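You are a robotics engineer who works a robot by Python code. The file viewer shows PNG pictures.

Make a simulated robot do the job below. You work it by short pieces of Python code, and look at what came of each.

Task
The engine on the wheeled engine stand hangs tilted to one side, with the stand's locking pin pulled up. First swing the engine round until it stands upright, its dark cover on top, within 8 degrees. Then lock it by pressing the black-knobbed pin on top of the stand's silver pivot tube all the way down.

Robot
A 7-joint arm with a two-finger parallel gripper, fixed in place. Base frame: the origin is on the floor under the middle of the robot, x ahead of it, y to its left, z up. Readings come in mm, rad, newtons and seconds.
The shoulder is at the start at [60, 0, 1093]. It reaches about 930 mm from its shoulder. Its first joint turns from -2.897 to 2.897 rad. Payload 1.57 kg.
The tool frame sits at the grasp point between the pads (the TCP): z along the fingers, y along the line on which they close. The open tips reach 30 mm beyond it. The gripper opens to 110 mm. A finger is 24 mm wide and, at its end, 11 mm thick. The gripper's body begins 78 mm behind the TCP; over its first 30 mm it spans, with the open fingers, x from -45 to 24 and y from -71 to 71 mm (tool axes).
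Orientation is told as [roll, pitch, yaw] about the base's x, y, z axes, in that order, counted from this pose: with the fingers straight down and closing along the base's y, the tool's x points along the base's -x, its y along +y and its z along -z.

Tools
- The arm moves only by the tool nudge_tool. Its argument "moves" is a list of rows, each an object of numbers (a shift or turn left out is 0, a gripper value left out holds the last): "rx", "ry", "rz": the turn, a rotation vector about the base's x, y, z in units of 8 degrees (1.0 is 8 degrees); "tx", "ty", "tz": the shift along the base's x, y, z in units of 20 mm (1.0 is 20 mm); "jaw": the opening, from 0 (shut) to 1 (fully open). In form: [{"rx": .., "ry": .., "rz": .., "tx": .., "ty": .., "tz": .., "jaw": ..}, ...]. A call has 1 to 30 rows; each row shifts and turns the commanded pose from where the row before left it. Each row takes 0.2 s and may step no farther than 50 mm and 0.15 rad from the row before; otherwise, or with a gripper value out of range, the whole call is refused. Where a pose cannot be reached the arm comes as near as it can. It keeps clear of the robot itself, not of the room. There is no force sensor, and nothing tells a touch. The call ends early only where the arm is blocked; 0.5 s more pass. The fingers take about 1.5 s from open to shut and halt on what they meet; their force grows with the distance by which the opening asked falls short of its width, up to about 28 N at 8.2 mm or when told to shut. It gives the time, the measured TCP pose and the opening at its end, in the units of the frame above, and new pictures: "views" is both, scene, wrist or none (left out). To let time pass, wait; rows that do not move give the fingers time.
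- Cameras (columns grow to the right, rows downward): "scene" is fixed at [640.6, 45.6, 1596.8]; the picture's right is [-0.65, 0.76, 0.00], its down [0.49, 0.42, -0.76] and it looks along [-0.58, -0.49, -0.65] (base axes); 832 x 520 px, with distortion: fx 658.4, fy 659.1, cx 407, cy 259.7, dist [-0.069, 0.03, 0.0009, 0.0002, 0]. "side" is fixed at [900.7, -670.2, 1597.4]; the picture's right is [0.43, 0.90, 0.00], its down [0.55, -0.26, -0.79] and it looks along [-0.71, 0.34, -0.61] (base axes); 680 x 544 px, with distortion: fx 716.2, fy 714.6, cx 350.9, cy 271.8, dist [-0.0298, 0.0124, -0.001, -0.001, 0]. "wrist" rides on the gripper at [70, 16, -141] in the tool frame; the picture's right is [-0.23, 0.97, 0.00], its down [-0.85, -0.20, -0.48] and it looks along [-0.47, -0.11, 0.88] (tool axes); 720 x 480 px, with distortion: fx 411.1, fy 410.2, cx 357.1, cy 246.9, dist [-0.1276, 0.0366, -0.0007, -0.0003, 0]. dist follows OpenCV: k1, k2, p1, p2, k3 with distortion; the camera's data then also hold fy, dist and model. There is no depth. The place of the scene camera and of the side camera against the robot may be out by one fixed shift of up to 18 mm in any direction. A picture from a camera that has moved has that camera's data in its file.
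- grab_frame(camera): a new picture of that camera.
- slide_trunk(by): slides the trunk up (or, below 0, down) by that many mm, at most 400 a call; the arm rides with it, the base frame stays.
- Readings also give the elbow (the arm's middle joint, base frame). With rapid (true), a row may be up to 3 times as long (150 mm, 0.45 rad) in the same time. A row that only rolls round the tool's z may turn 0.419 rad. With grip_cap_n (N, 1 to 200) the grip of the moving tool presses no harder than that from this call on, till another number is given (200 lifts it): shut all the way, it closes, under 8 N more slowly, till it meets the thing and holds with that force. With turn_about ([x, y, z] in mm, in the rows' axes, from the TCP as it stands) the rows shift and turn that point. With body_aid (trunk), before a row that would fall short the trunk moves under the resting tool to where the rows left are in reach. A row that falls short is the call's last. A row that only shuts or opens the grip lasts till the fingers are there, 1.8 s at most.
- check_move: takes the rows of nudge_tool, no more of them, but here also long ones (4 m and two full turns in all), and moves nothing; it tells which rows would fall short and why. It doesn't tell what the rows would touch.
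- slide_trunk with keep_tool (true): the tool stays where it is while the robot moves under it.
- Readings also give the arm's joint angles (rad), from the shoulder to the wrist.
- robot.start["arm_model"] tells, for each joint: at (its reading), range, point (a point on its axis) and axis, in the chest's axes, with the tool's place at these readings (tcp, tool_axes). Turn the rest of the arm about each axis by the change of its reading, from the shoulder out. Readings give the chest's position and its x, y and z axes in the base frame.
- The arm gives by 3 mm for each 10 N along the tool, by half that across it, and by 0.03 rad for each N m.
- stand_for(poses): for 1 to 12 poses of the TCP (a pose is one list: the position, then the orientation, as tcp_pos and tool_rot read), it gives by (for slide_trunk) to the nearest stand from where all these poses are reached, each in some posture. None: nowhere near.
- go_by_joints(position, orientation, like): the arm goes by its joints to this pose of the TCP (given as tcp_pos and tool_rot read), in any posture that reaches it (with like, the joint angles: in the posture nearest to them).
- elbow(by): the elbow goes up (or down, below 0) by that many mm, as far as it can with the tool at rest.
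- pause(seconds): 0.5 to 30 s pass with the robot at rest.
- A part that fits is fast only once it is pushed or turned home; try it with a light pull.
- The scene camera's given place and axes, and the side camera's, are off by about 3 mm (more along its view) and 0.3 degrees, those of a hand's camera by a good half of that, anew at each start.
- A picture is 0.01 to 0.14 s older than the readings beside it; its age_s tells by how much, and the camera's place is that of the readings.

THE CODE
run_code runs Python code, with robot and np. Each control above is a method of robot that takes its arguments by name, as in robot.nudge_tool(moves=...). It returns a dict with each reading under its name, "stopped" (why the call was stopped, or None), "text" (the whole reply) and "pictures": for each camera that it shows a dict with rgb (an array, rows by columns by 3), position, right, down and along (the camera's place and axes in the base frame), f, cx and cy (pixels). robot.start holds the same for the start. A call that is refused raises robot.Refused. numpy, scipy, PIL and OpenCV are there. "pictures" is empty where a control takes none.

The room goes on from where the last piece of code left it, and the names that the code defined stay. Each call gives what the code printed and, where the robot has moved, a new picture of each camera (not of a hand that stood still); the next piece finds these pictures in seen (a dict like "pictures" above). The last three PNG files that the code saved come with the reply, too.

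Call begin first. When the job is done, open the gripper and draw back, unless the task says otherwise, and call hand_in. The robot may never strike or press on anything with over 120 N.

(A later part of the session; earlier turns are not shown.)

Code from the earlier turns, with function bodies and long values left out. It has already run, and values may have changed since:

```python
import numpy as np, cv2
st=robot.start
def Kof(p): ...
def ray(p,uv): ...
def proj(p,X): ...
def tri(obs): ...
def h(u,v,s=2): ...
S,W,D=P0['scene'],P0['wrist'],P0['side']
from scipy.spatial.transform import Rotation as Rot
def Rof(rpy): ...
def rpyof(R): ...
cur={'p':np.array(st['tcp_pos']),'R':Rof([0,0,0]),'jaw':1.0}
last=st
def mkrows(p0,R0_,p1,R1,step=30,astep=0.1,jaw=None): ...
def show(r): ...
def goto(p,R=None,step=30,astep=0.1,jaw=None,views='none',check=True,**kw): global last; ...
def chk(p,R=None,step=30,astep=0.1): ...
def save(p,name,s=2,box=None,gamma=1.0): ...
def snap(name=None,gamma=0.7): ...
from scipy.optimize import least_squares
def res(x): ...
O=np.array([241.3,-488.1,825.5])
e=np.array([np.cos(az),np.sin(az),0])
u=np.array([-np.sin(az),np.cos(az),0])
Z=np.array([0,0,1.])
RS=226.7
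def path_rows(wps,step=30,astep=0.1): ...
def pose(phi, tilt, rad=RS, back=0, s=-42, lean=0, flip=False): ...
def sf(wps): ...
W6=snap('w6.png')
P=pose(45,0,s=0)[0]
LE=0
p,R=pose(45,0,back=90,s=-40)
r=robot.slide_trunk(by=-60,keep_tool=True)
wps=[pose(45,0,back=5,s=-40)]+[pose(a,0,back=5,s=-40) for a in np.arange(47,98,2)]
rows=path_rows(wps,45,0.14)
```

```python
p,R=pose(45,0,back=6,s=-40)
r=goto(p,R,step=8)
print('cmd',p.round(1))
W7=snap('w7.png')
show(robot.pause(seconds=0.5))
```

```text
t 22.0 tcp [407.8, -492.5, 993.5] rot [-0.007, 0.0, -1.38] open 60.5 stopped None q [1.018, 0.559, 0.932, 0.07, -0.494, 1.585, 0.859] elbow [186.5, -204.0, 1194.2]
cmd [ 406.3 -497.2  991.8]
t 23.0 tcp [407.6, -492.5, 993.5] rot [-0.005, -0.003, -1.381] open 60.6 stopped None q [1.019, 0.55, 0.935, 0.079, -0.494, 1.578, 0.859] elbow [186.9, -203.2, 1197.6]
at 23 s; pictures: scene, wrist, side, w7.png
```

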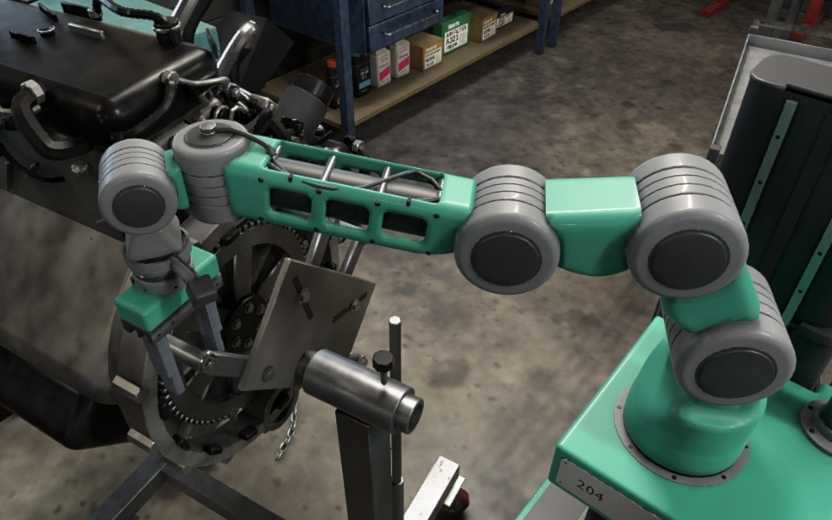

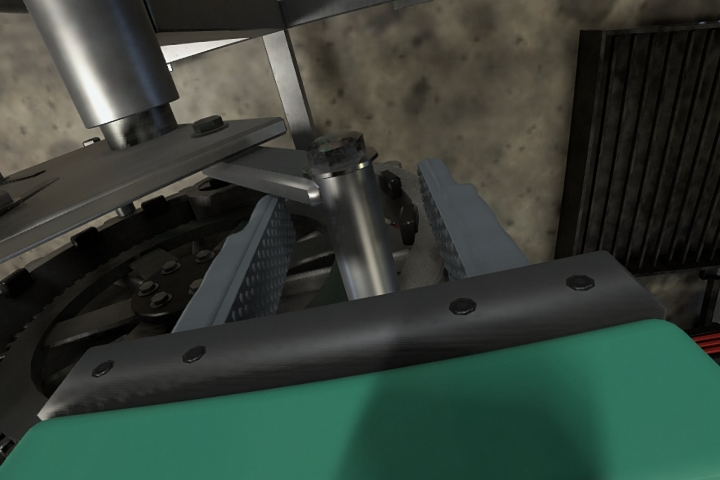

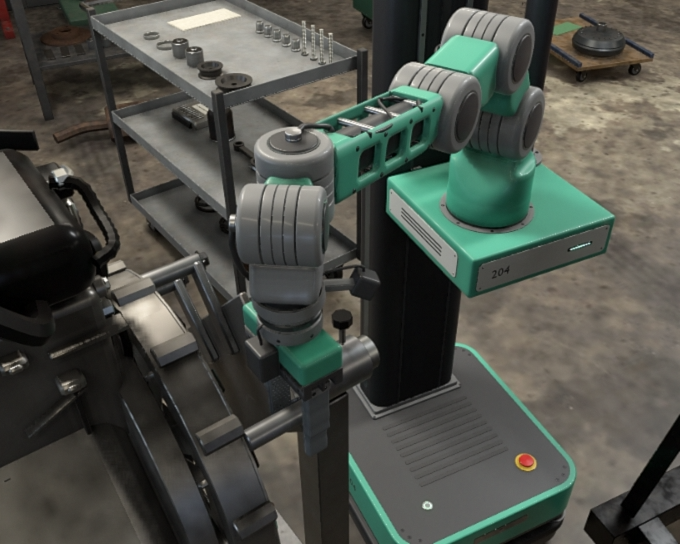

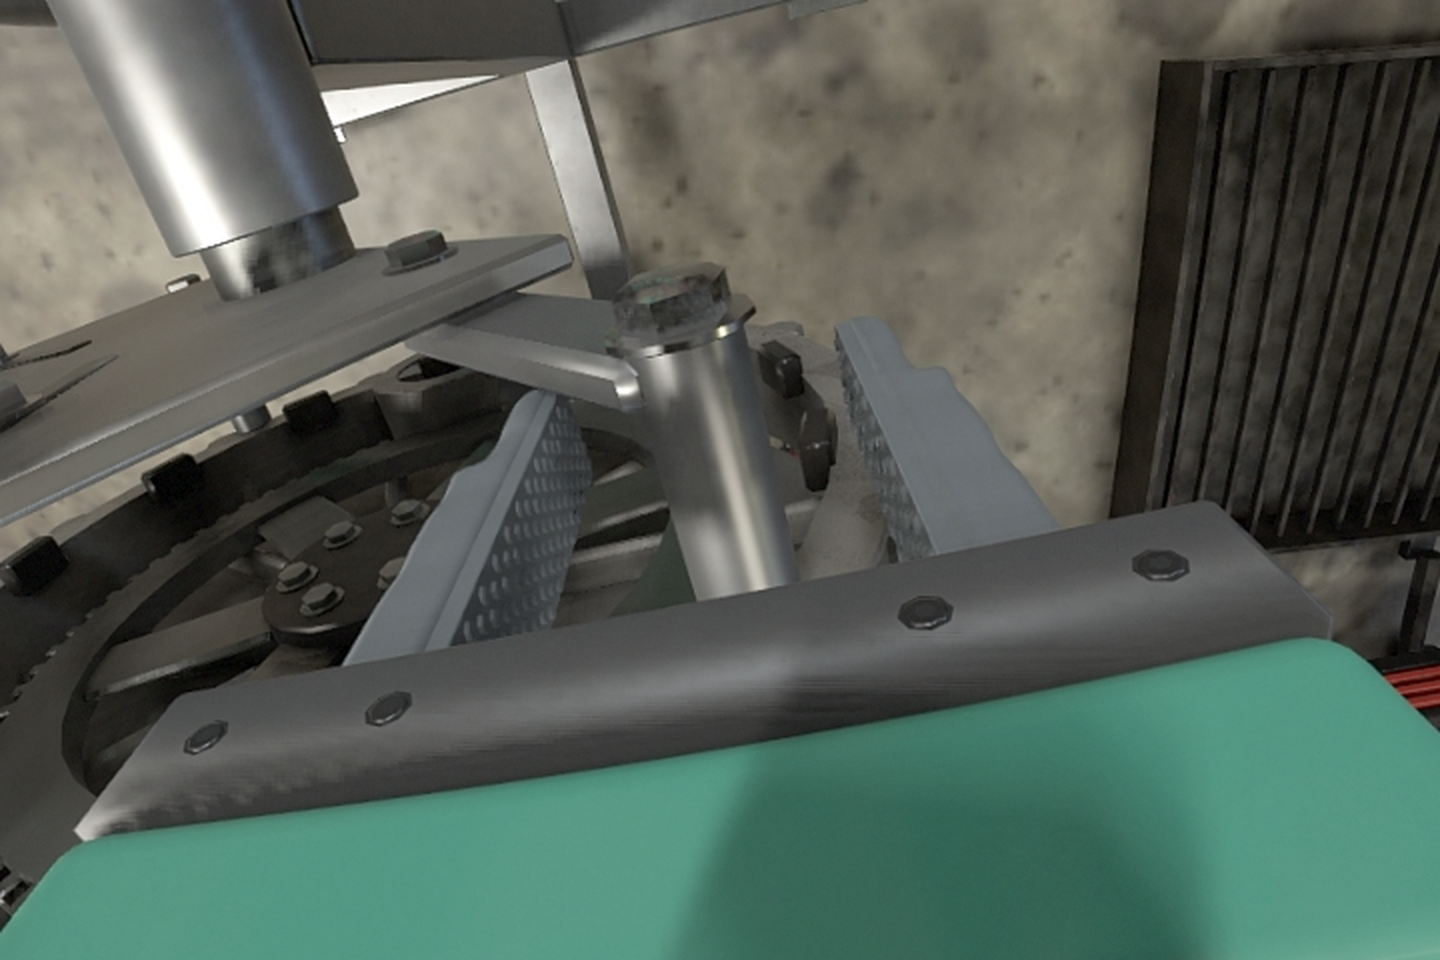

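```python
def eng(p):
    d=np.array(p)-O; return np.array([d@e,d@u,d[2]]).round(1)
r=robot.pause(seconds=0.5)
cur['p']=np.array(r['tcp_pos'])
p,R=pose(45,0,back=6,s=-41.5)
r=goto(p,R,step=3);print(eng(r['tcp_pos']),eng(p))
print(robot.check_move(moves=path_rows([pose(a,0,back=6,s=-41.5) for a in np.arange(47,98,2)]))['text'])
r=robot.elbow(by=40);show(r);print(eng(r['tcp_pos']))
print(robot.check_move(moves=path_rows([pose(a,0,back=6,s=-41.5) for a in np.arange(47,98,2)]))['text'])
```

```text
t 24.4 tcp [404.9, -501.3, 992.2] rot [-0.003, 0.002, -1.385] open 60.9 stopped None q [1.025, 0.588, 0.873, 0.106, -0.476, 1.578, 0.834] elbow [188.0, -209.8, 1197.8]
[158.2 -43.8 166.7] [160.3 -41.5 166.3]
every row is in reach
t 24.9 tcp [405.0, -501.4, 992.6] rot [-0.003, 0.0, -1.385] open 60.9 stopped None q [1.025, 0.588, 0.874, 0.103, -0.476, 1.578, 0.836] elbow [188.0, -209.8, 1197.8]
[158.3 -43.9 167.1]
every row is in reach
at 25 s; pictures: scene, wrist, side
```

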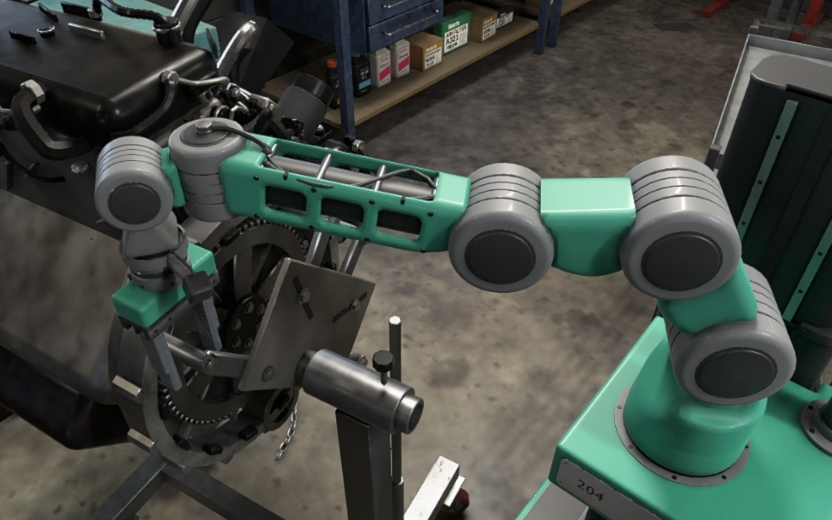

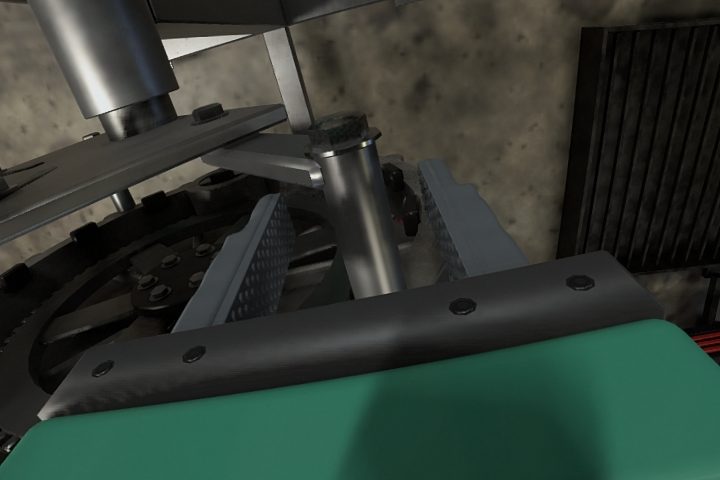

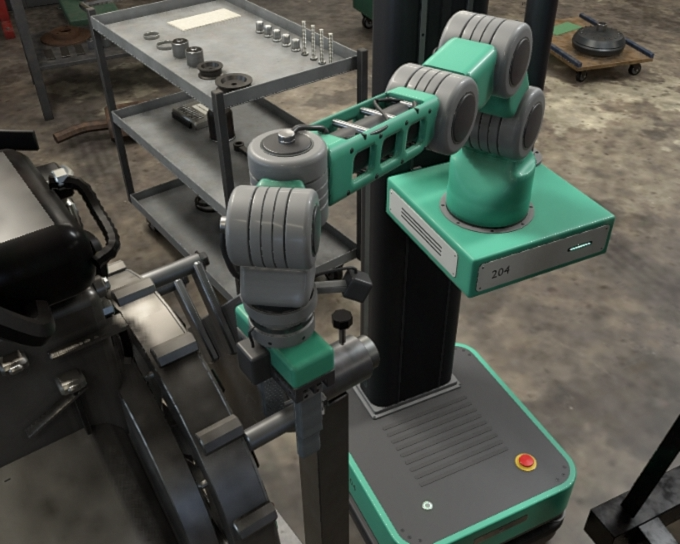

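```python
r=robot.nudge_tool(moves=[{'jaw':0.3},{},{},{'jaw':0.0},{},{}],views='wrist');show(r);print(eng(r['tcp_pos']))
W8=r['pictures']['wrist'];save(W8,'w8.png',gamma=0.7)
PHI=45
def arc(to,dphi=0.5,back=6,s=-41.0,views='none'):
    global PHI,last
    n=int(round(abs(to-PHI)/dphi)); assert n<=30
    wps=[pose(a,0,back=back,s=s) for a in np.linspace(PHI,to,n+1)[1:]]
    rows=path_rows(wps)
    c=robot.check_move(moves=rows)['text']
    if 'every row' not in c: print(c); return
    r=robot.nudge_tool(moves=rows,views=views); last=r
    cur['p'],cur['R']=wps[-1];PHI=to
    show(r);print('cmd',eng(cur['p']),'meas',eng(r['tcp_pos']))
    if r['stopped']: print(r['text'])
    return r
r=arc(50)
W9=snap('w9.png')
```

```text
t 27.5 tcp [408.6, -501.1, 992.6] rot [-0.007, -0.003, -1.379] open 23.4 stopped None q [1.021, 0.597, 0.871, 0.096, -0.476, 1.58, 0.836] elbow [189.1, -211.4, 1198.6]
[161.9 -44.3 167.1]
t 30.0 tcp [411.5, -499.9, 989.5] rot [-0.009, -0.006, -1.38] open 23.6 stopped None q [1.009, 0.637, 0.885, 0.021, -0.471, 1.602, 0.845] elbow [191.9, -210.2, 1185.5]
cmd [173.7 -41.  151.7] meas [164.9 -43.6 164. ]
at 31 s; pictures: scene, wrist, side, w8.png, w9.png
```

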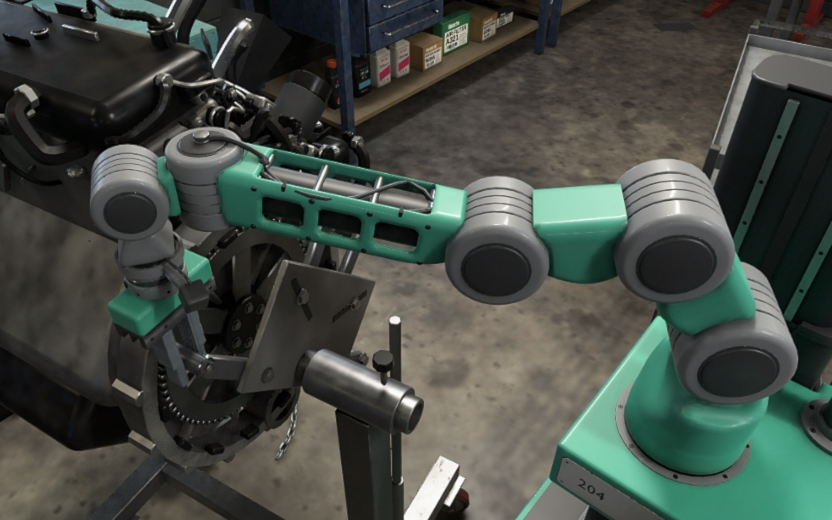

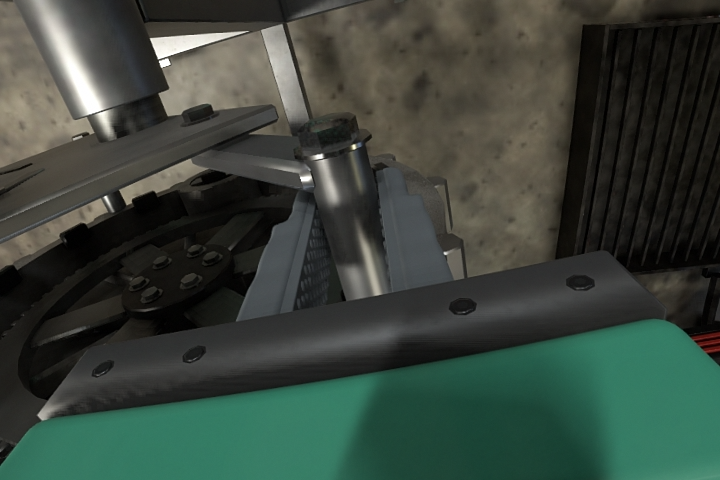

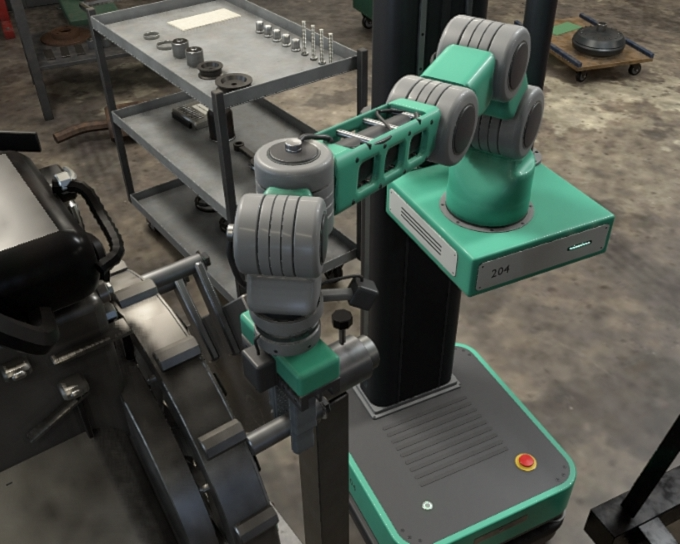

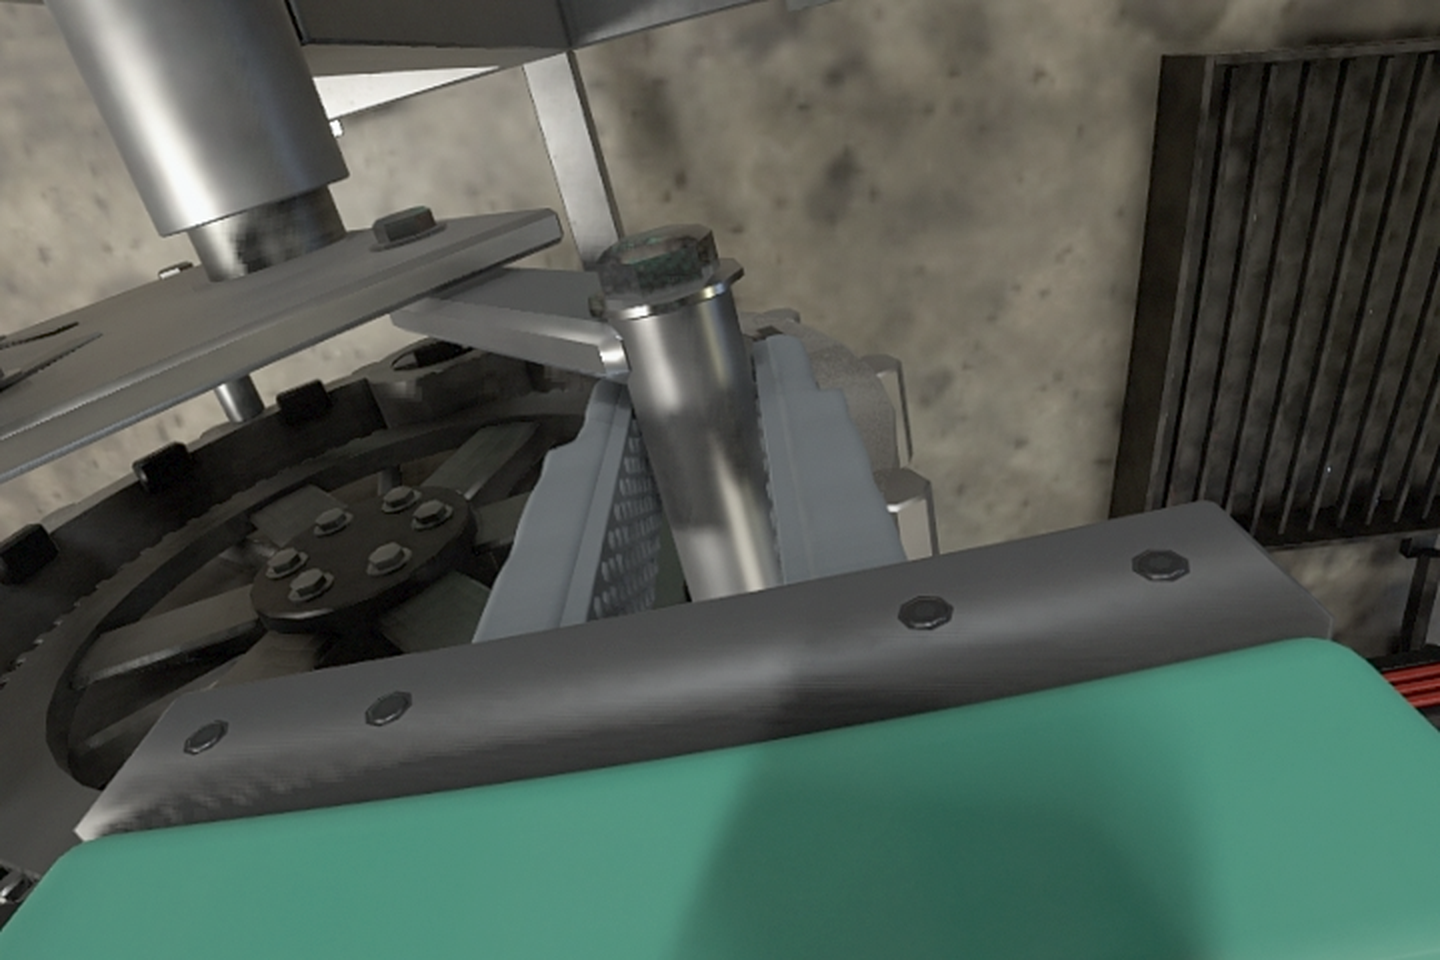

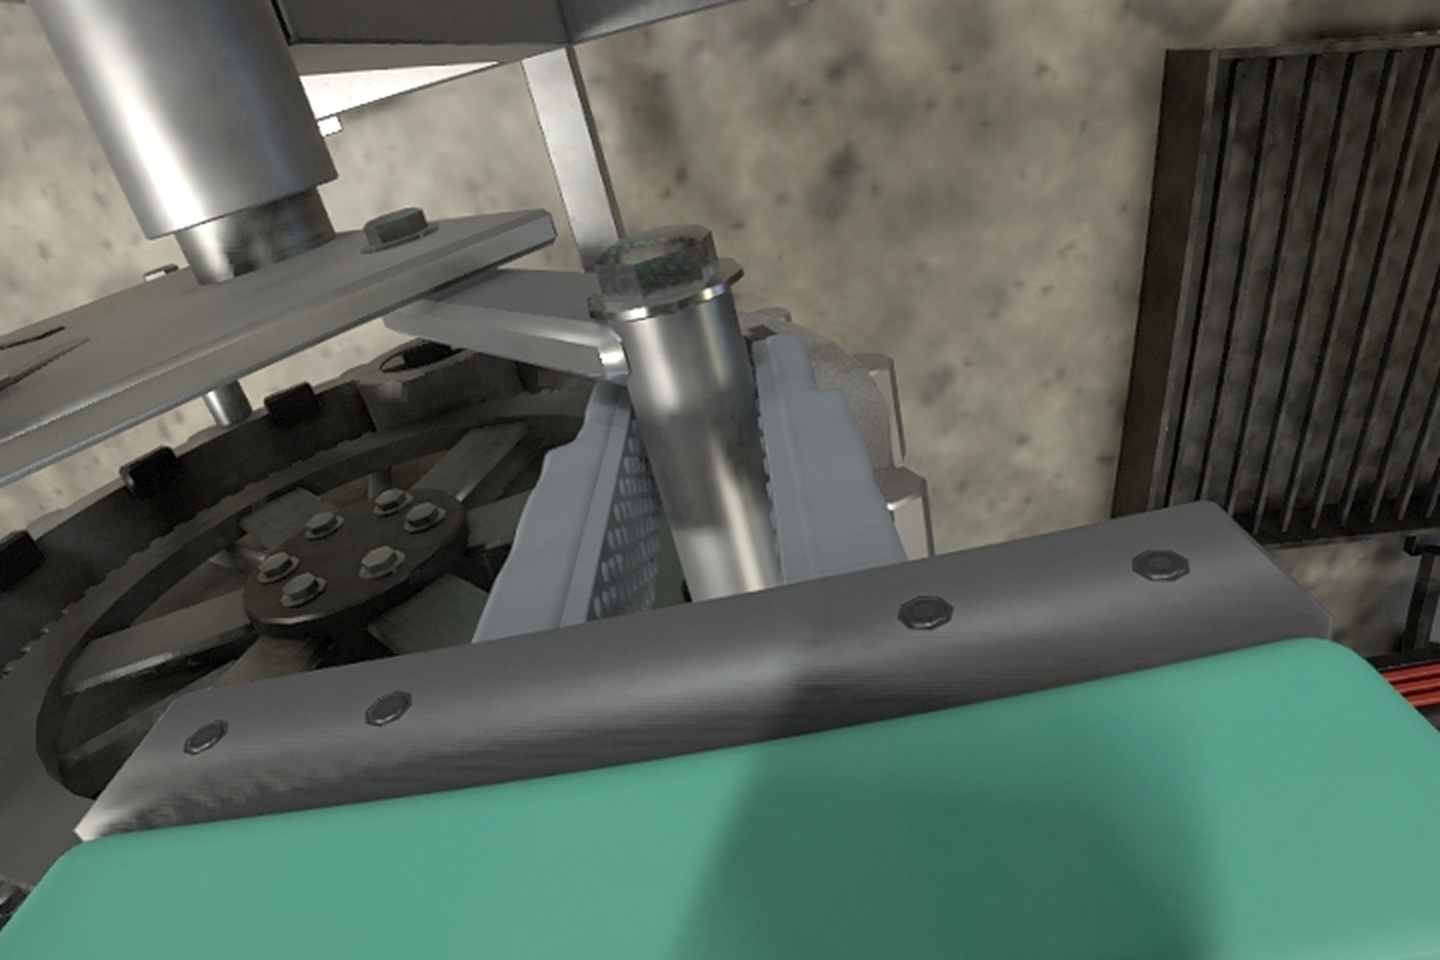

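```python
def ang(p,back=6):
    d=eng(p);return round(float(np.degrees(np.arctan2(d[0],d[2]-back))),2), round(float(np.hypot(d[0],d[2]-back)),1)
for i in range(2):
    r=robot.pause(seconds=1.0);show(r);print(eng(r['tcp_pos']),ang(r['tcp_pos']))
r=arc(52,0.4);print(ang(r['tcp_pos']))
r=robot.pause(seconds=1.0);show(r);print(eng(r['tcp_pos']),ang(r['tcp_pos']))
```

```text
t 31.5 tcp [412.6, -500.4, 988.5] rot [-0.008, -0.006, -1.38] open 23.6 stopped None q [1.007, 0.637, 0.883, 0.024, -0.471, 1.597, 0.845] elbow [192.0, -213.7, 1183.1]
[165.9 -44.3 163. ] (46.58, 228.4)
t 32.5 tcp [412.6, -500.4, 988.4] rot [-0.008, -0.006, -1.38] open 23.6 stopped None q [1.007, 0.635, 0.883, 0.028, -0.471, 1.595, 0.843] elbow [195.0, -212.3, 1185.2]
[165.9 -44.3 162.9] (46.6, 228.3)
t 34.1 tcp [415.3, -497.9, 982.7] rot [-0.009, -0.006, -1.38] open 23.3 stopped None q [1.016, 0.693, 0.84, 0.019, -0.602, 1.593, 0.967] elbow [198.4, -219.9, 1180.7]
cmd [178.6 -41.  145.6] meas [169.  -42.4 157.2]
(48.18, 226.8)
t 35.1 tcp [415.6, -497.8, 982.2] rot [-0.01, -0.007, -1.381] open 23.2 stopped None q [1.028, 0.73, 0.794, 0.031, -0.719, 1.588, 1.073] elbow [194.2, -225.0, 1184.2]
[169.4 -42.3 156.7] (48.34, 226.7)
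at 35 s; pictures: scene, wrist, side
```

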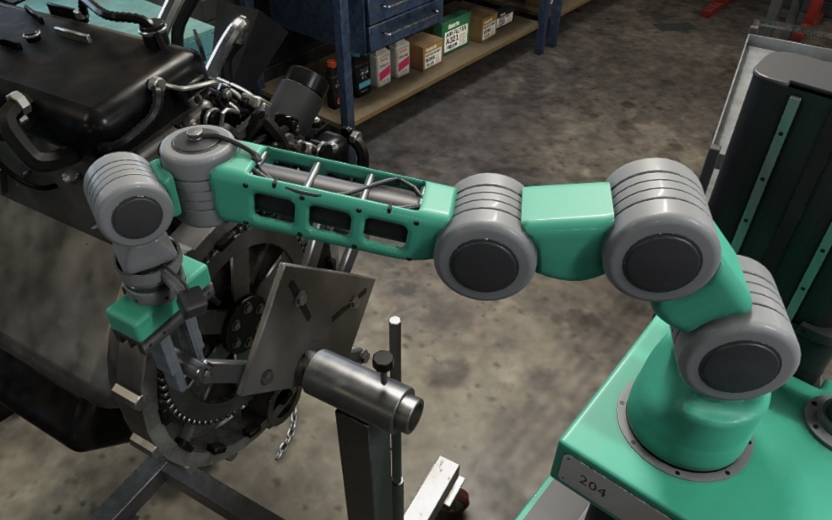

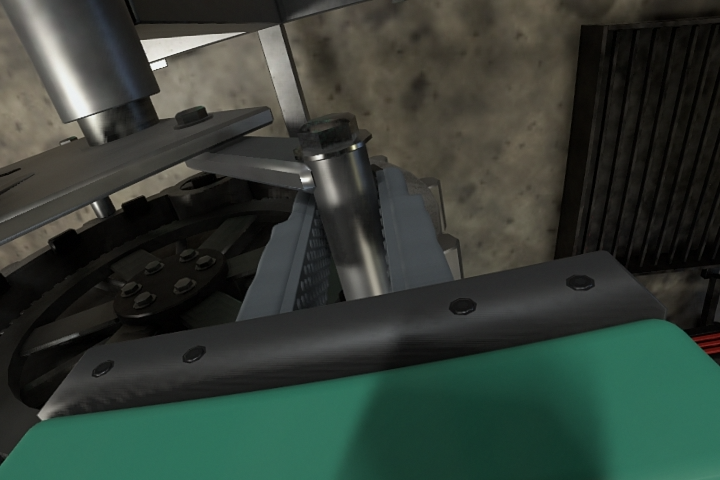

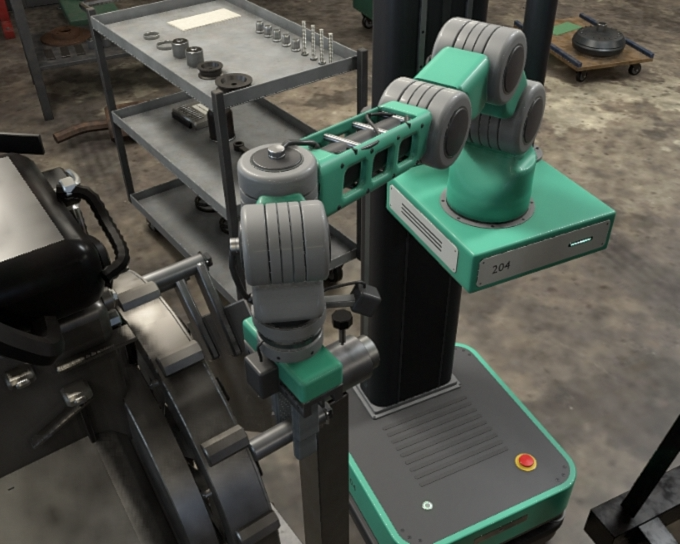

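```python
AM=st['arm_model']
def fk(r):
    q=np.array(r['joint angles']);T=np.eye(4);pts=[]
    for i in range(7):
        pt=np.array(AM['point'][i]);ax=np.array(AM['axis'][i])
        pts.append((T@np.r_[pt,1])[:3])
        Rm=Rot.from_rotvec(ax*(q[i]-AM['at'][i])).as_matrix();M=np.eye(4);M[:3,:3]=Rm;M[:3,3]=pt-Rm@pt;T=T@M
    pts.append((T@np.r_[AM['tcp'],1])[:3])
    return np.array(pts)+np.array(r['chest position'])
def clear(r):
    pts=fk(r);a=ang(r['tcp_pos'])[0]-90
    seg=np.vstack([np.linspace(pts[3],pts[4],20),np.linspace(pts[4],pts[5],6)])
    ca,sa=np.cos(np.radians(a)),np.sin(np.radians(a));out=[]
    for (x,y,s) in [(145,150,0),(60,219,0),(60,219,-50),(0,250,-100),(120,220,-100)]:
        X=O+(x*ca+y*sa)*e+(-x*sa+y*ca)*Z+s*u;out.append(round(float(np.linalg.norm(seg-X,axis=1).min())))
    print('J5',eng(pts[4]),'J6',eng(pts[5]),'dist to axis of forearm',out)
for to in (58,64):
    r=arc(to,0.5);print(ang(r['tcp_pos']));clear(r)
    if r['stopped'] or to-ang(r['tcp_pos'])[0]>5.5: break
```

```text
t 38.0 tcp [430.2, -496.1, 964.8] rot [-0.007, -0.01, -1.381] open 23.8 stopped None q [1.026, 0.888, 0.632, 0.037, -0.951, 1.585, 1.306] elbow [204.4, -237.3, 1162.9]
cmd [192.3 -41.  126.1] meas [184.  -43.4 139.3]
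(54.08, 227.2)
J5 [110.  -22.1 379.6] J6 [184.6 -42.3 380.2] dist to axis of forearm [178, 229, 247, 319, 208]
t 40.9 tcp [440.3, -495.7, 944.6] rot [-0.005, -0.011, -1.382] open 23.8 stopped None q [1.025, 1.126, 0.396, 0.038, -1.178, 1.581, 1.534] elbow [215.6, -255.6, 1147.1]
cmd [203.8 -41.  105.4] meas [194.  -44.9 119.1]
(59.76, 224.6)
J5 [118.3 -40.  360.5] J6 [195.5 -42.8 360.8] dist to axis of forearm [156, 197, 215, 286, 177]
at 41 s; pictures: scene, wrist, side
```

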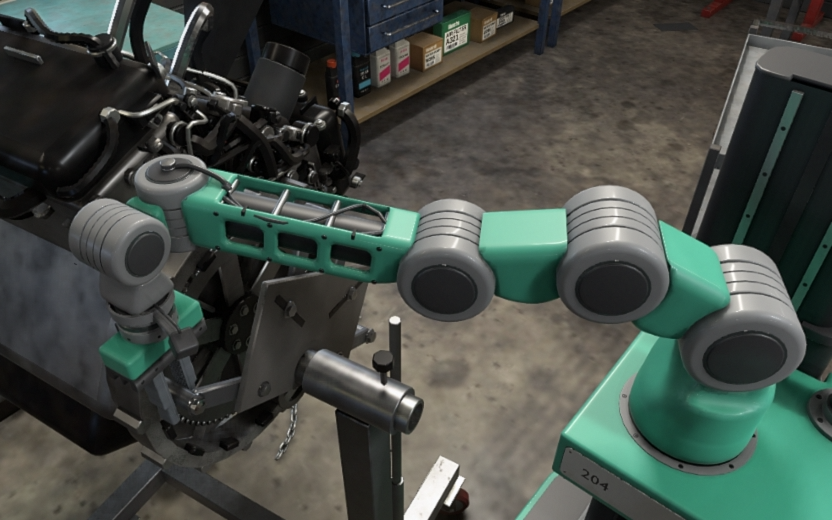

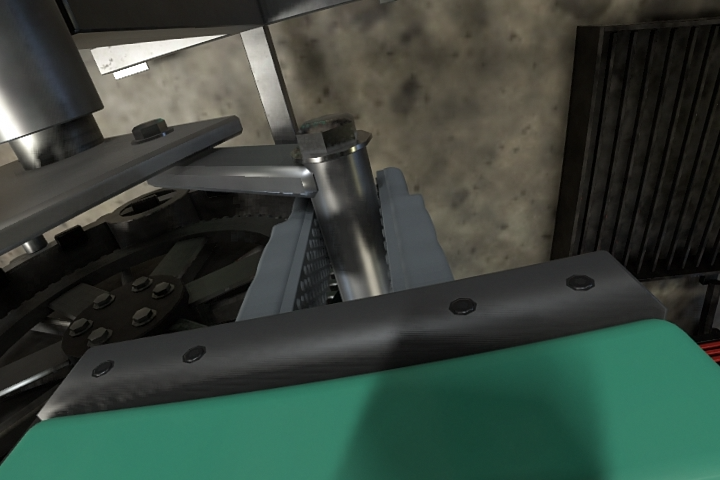

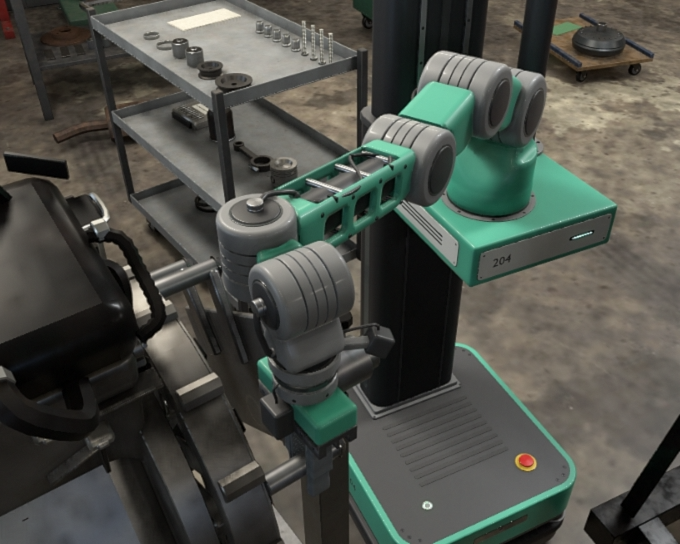

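```python
r=robot.pause(seconds=0.5);print(ang(r['tcp_pos']))
r=arc(60.5,0.5);print(ang(r['tcp_pos']))
r=robot.pause(seconds=0.5);print(ang(r['tcp_pos']),eng(r['tcp_pos']))
Sa=robot.grab_frame(camera='scene')['pictures']['scene']
r=robot.nudge_tool(moves=[{'jaw':0.3},{},{}]);show(r)
robot.pause(seconds=1.5)
Sb=robot.grab_frame(camera='scene')['pictures']['scene']
def shift(a,b,box):
    x0,y0,x1,y1=box
    g=lambda p:cv2.cvtColor(p['rgb'],cv2.COLOR_RGB2GRAY)[y0:y1,x0:x1].astype(np.float32)
    return np.round(cv2.phaseCorrelate(g(a),g(b),cv2.createHanningWindow((x1-x0,y1-y0),cv2.CV_32F))[0],2)
print('engine shift',shift(Sa,Sb,(0,20,200,150)),'stand shift',shift(S,Sb,(340,340,440,460)))
```

```text
(59.97, 225.6)
t 43.0 tcp [441.6, -495.6, 944.3] rot [-0.003, -0.004, -1.379] open 23.6 stopped None q [1.03, 1.114, 0.401, 0.052, -1.19, 1.574, 1.543] elbow [213.8, -257.2, 1151.4]
cmd [197.3 -41.  117.6] meas [195.3 -45.1 118.8]
(59.99, 225.5)
(59.99, 225.5) [195.3 -45.1 118.8]
t 44.7 tcp [439.7, -493.9, 945.3] rot [-0.001, -0.002, -1.382] open 32.9 stopped None q [1.028, 1.11, 0.407, 0.052, -1.196, 1.573, 1.548] elbow [214.8, -253.6, 1149.7]
engine shift [-0.01  0.51] stand shift [-0.04  0.09]
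at 46 s; pictures: scene, wrist, side
```

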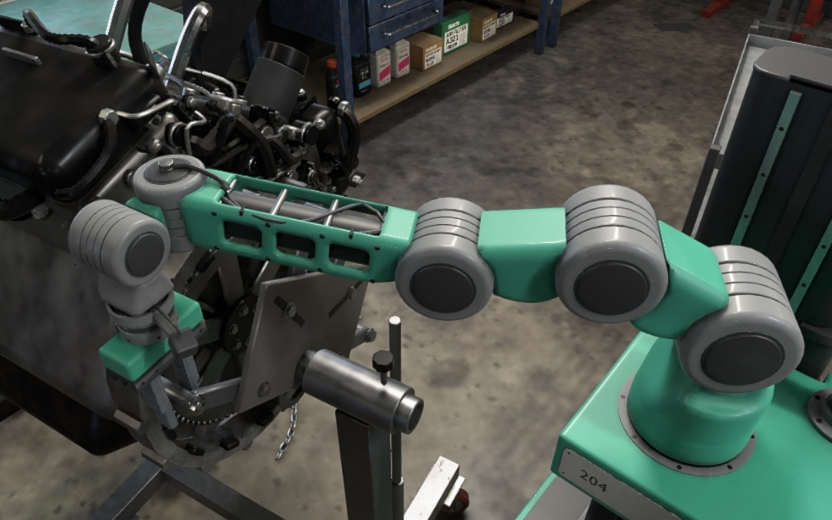

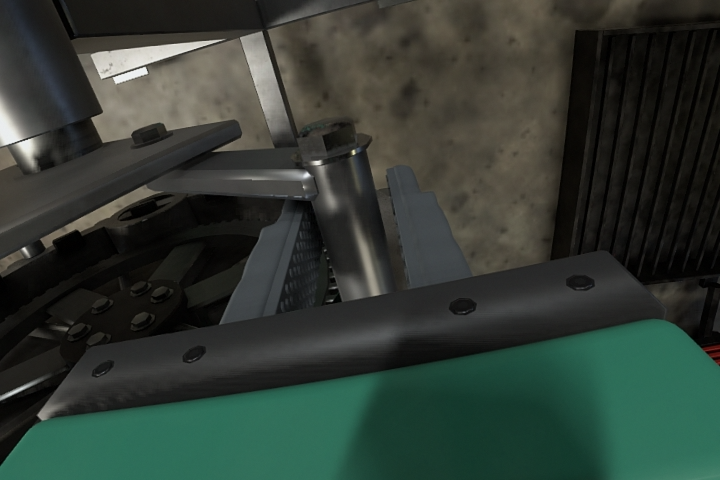

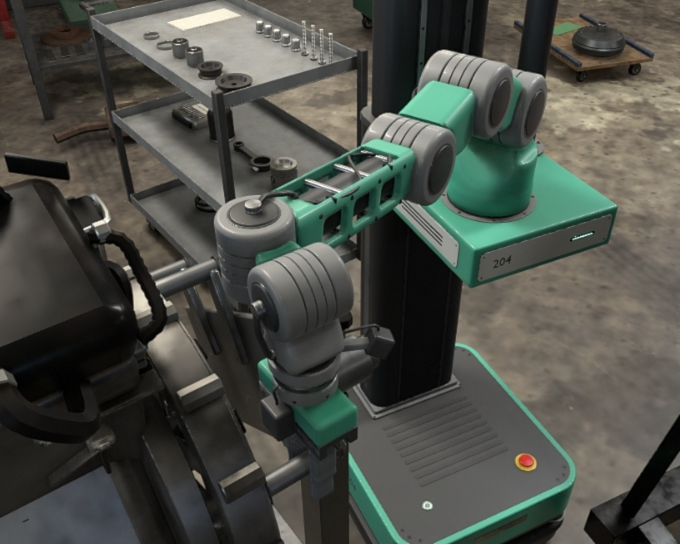

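```python
r=robot.nudge_tool(moves=[{'jaw':0.5}])
p=cur['p']+np.array([0,0,90]);chk(p,step=10)
r=goto(p,step=10)
p=np.array([430,-330,1130.]);chk(p,step=15)
r=goto(p,step=15);clear(r)
```

```text
every row is in reach
t 49.5 tcp [438.6, -492.8, 1033.6] rot [-0.002, -0.003, -1.381] open 54.6 stopped None q [1.014, 0.92, 0.195, 0.454, -0.937, 1.573, 1.304] elbow [207.3, -240.6, 1242.0]
every row is in reach
t 52.6 tcp [427.7, -334.1, 1132.3] rot [-0.006, -0.002, -1.383] open 54.6 stopped None q [0.878, 0.202, 0.599, 0.77, -1.178, 1.576, 1.682] elbow [166.9, -130.0, 1337.1]
J5 [137.5 108.8 548.7] J6 [214.2 117.4 548.7] dist to axis of forearm [400, 472, 492, 568, 458]
at 53 s; pictures: scene, wrist, side
```

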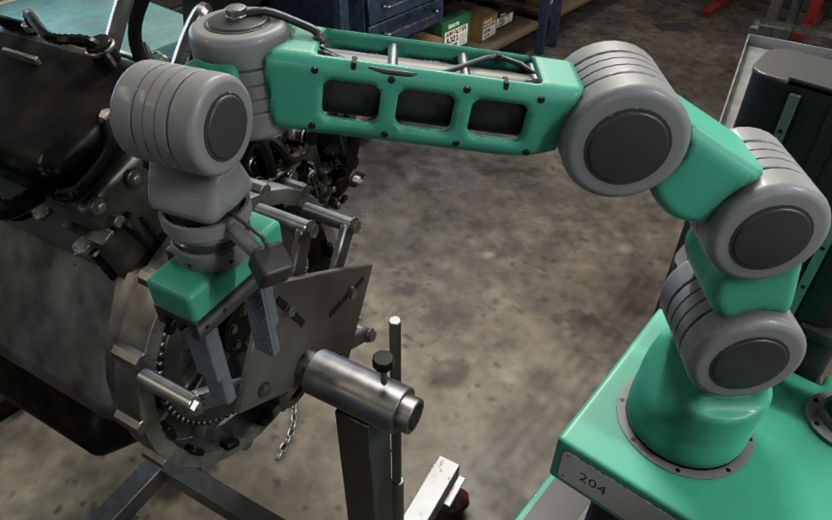

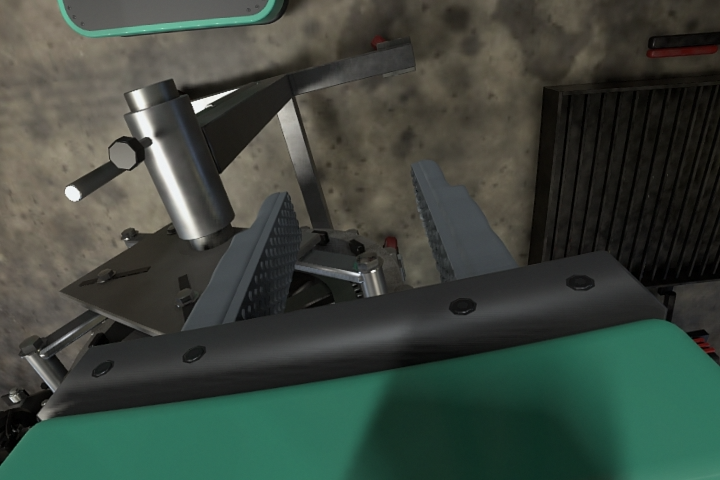

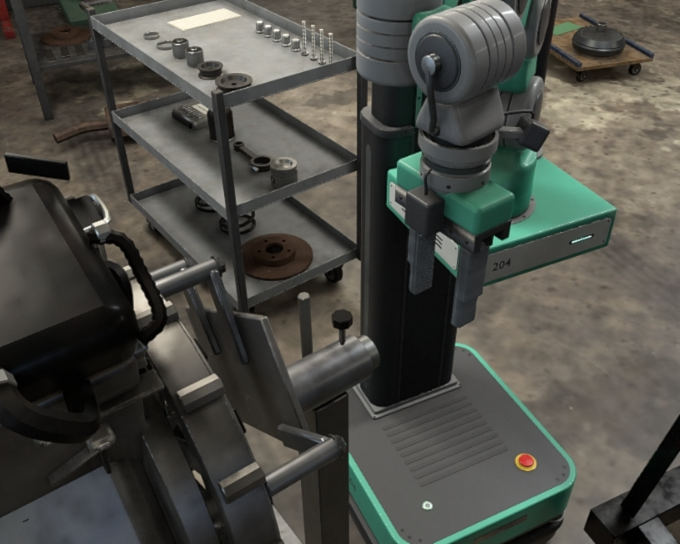

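```python
r=robot.slide_trunk(by=70);show(r);print(r['chest position'],r['trunk travel left (down, up)'])
def fkT(q,chest):
    T=np.eye(4)
    for i in range(7):
        pt=np.array(AM['point'][i]);ax=np.array(AM['axis'][i])
        Rm=Rot.from_rotvec(ax*(q[i]-AM['at'][i])).as_matrix();M=np.eye(4);M[:3,:3]=Rm;M[:3,3]=pt-Rm@pt;T=T@M
    return (T@np.r_[AM['tcp'],1])[:3]+chest, T[:3,:3]@np.array(AM['tool_axes']).T
def ik(p,R,chest,q0):
    def res(q):
        pp,RR=fkT(q,chest);return np.r_[pp-p,300*Rot.from_matrix(RR@R.T).as_rotvec(),1.0*(q-q0)]
    rg=np.array(AM['range']);f=least_squares(res,q0,bounds=(rg[:,0],rg[:,1]));return f.x,np.abs(f.fun[:6]).max()
ch=np.array(r['chest position']);Rv=pose(60,0)[1]
pt=np.array([440,-350,1090.])
q,err=ik(pt,Rv,ch,np.array([0.74,0.3,0.4,1.2,0,1.2,0.65]));print(q.round(3),err)
q0=np.array(r['joint angles'])
print([fkT(q0+(q-q0)*t,ch)[0].round(0) for t in np.linspace(0,1,6)])
for a in (60,75,93): print(ik(pose(a,0,back=6,s=-41)[0],Rv,ch,q))
print(ik(pose(60,0,back=80,s=-41)[0],Rv,ch,q))
```

```text
t 54.0 tcp [427.6, -332.9, 1200.4] rot [-0.006, 0.0, -1.383] open 54.6 stopped None q [0.88, 0.243, 0.515, 0.813, -1.213, 1.574, 1.716] elbow [170.6, -135.6, 1409.5]
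[-0.4, 0.1, 1166.7] [-578.0, 12.0]
[0.744 0.218 0.416 1.283 0.    1.225 0.637] 0.000495116989611688
[array([ 428., -333., 1201.]), array([ 446., -325., 1181.]), array([ 459., -325., 1160.]), array([ 463., -330., 1137.]), array([ 458., -339., 1113.]), array([ 440., -350., 1090.])]
(array([9.09668240e-01, 8.09569603e-01, 3.21355261e-01, 8.67596179e-01,
       1.73760493e-04, 1.14286892e+00, 4.71622411e-01]), np.float64(0.004608229156588095))
(array([8.77806759e-01, 9.53401316e-01, 3.00773038e-01, 7.95198230e-01,
       1.70465801e-04, 1.09201234e+00, 5.03486438e-01]), np.float64(0.005619427362603346))
(array([8.67611277e-01, 1.12686463e+00, 2.74287785e-01, 7.17430583e-01,
       1.66134665e-04, 1.02279537e+00, 5.13685527e-01]), np.float64(0.0070558582050352925))
(array([9.09667197e-01, 7.40408649e-01, 2.70688728e-01, 8.54129157e-01,
       1.87063945e-04, 1.27616447e+00, 4.71611284e-01]), np.float64(0.005003497132918255))
at 54 s; pictures: scene, wrist, side
```

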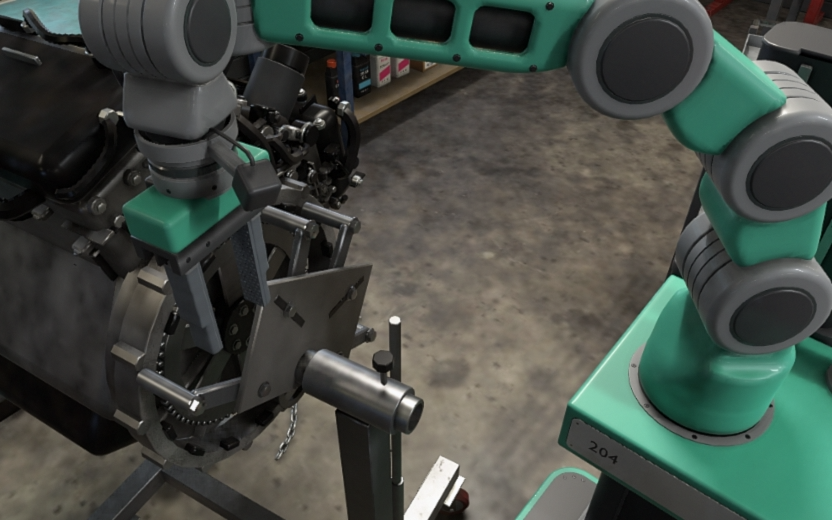

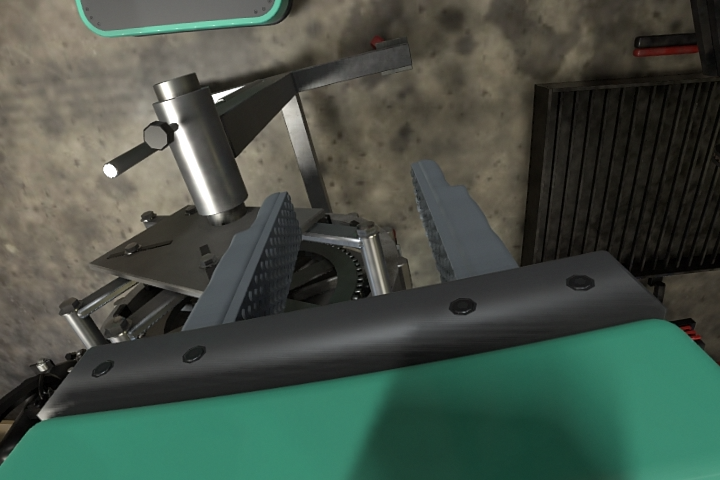

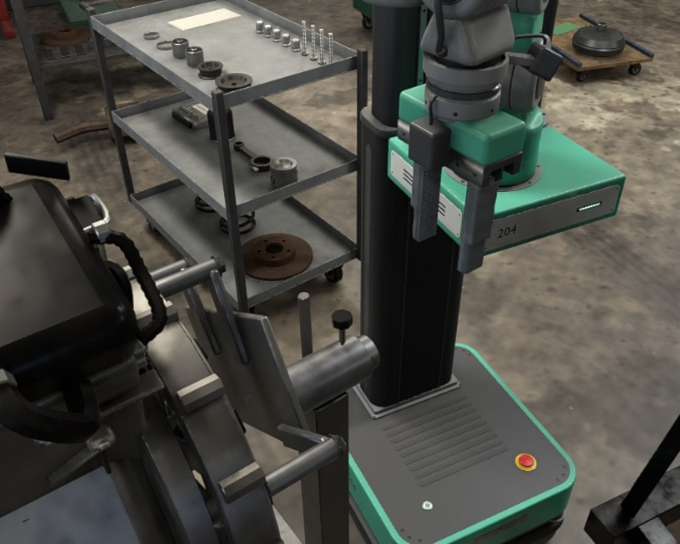

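```python
r=robot.go_by_joints(position=[float(x) for x in pt],orientation=[float(x) for x in rpyof(Rv)],like=[float(x) for x in q]);show(r)
cur['p']=pt.copy();cur['R']=Rv
p,R=pose(60,0,back=70,s=-41);chk(p,R,step=12)
r=goto(p,R,step=12);print(eng(r['tcp_pos']),eng(p))
W10=snap('w10.png')
P=pose(60,0,s=0)[0];print(proj(W10,[P,P-40*u,P-100*u])*2)
```

```text
t 56.0 tcp [440.2, -350.7, 1089.3] rot [-0.003, -0.003, -1.382] open 54.6 stopped None q [0.742, 0.122, 0.667, 1.127, 0.007, 1.225, 0.632] elbow [174.2, -105.2, 1425.0]
every row is in reach
t 59.3 tcp [440.1, -492.9, 1008.7] rot [-0.001, 0.001, -1.379] open 54.6 stopped None q [0.913, 0.688, 0.483, 0.698, 0.0, 1.274, 0.468] elbow [219.1, -202.1, 1326.5]
[194.3 -42.1 183.2] [196.3 -41.  183.4]
[[685.60249186 199.51029651]
 [721.56390141 348.92116328]
 [765.88161214 535.25292809]]
at 60 s; pictures: scene, wrist, side, w10.png
```

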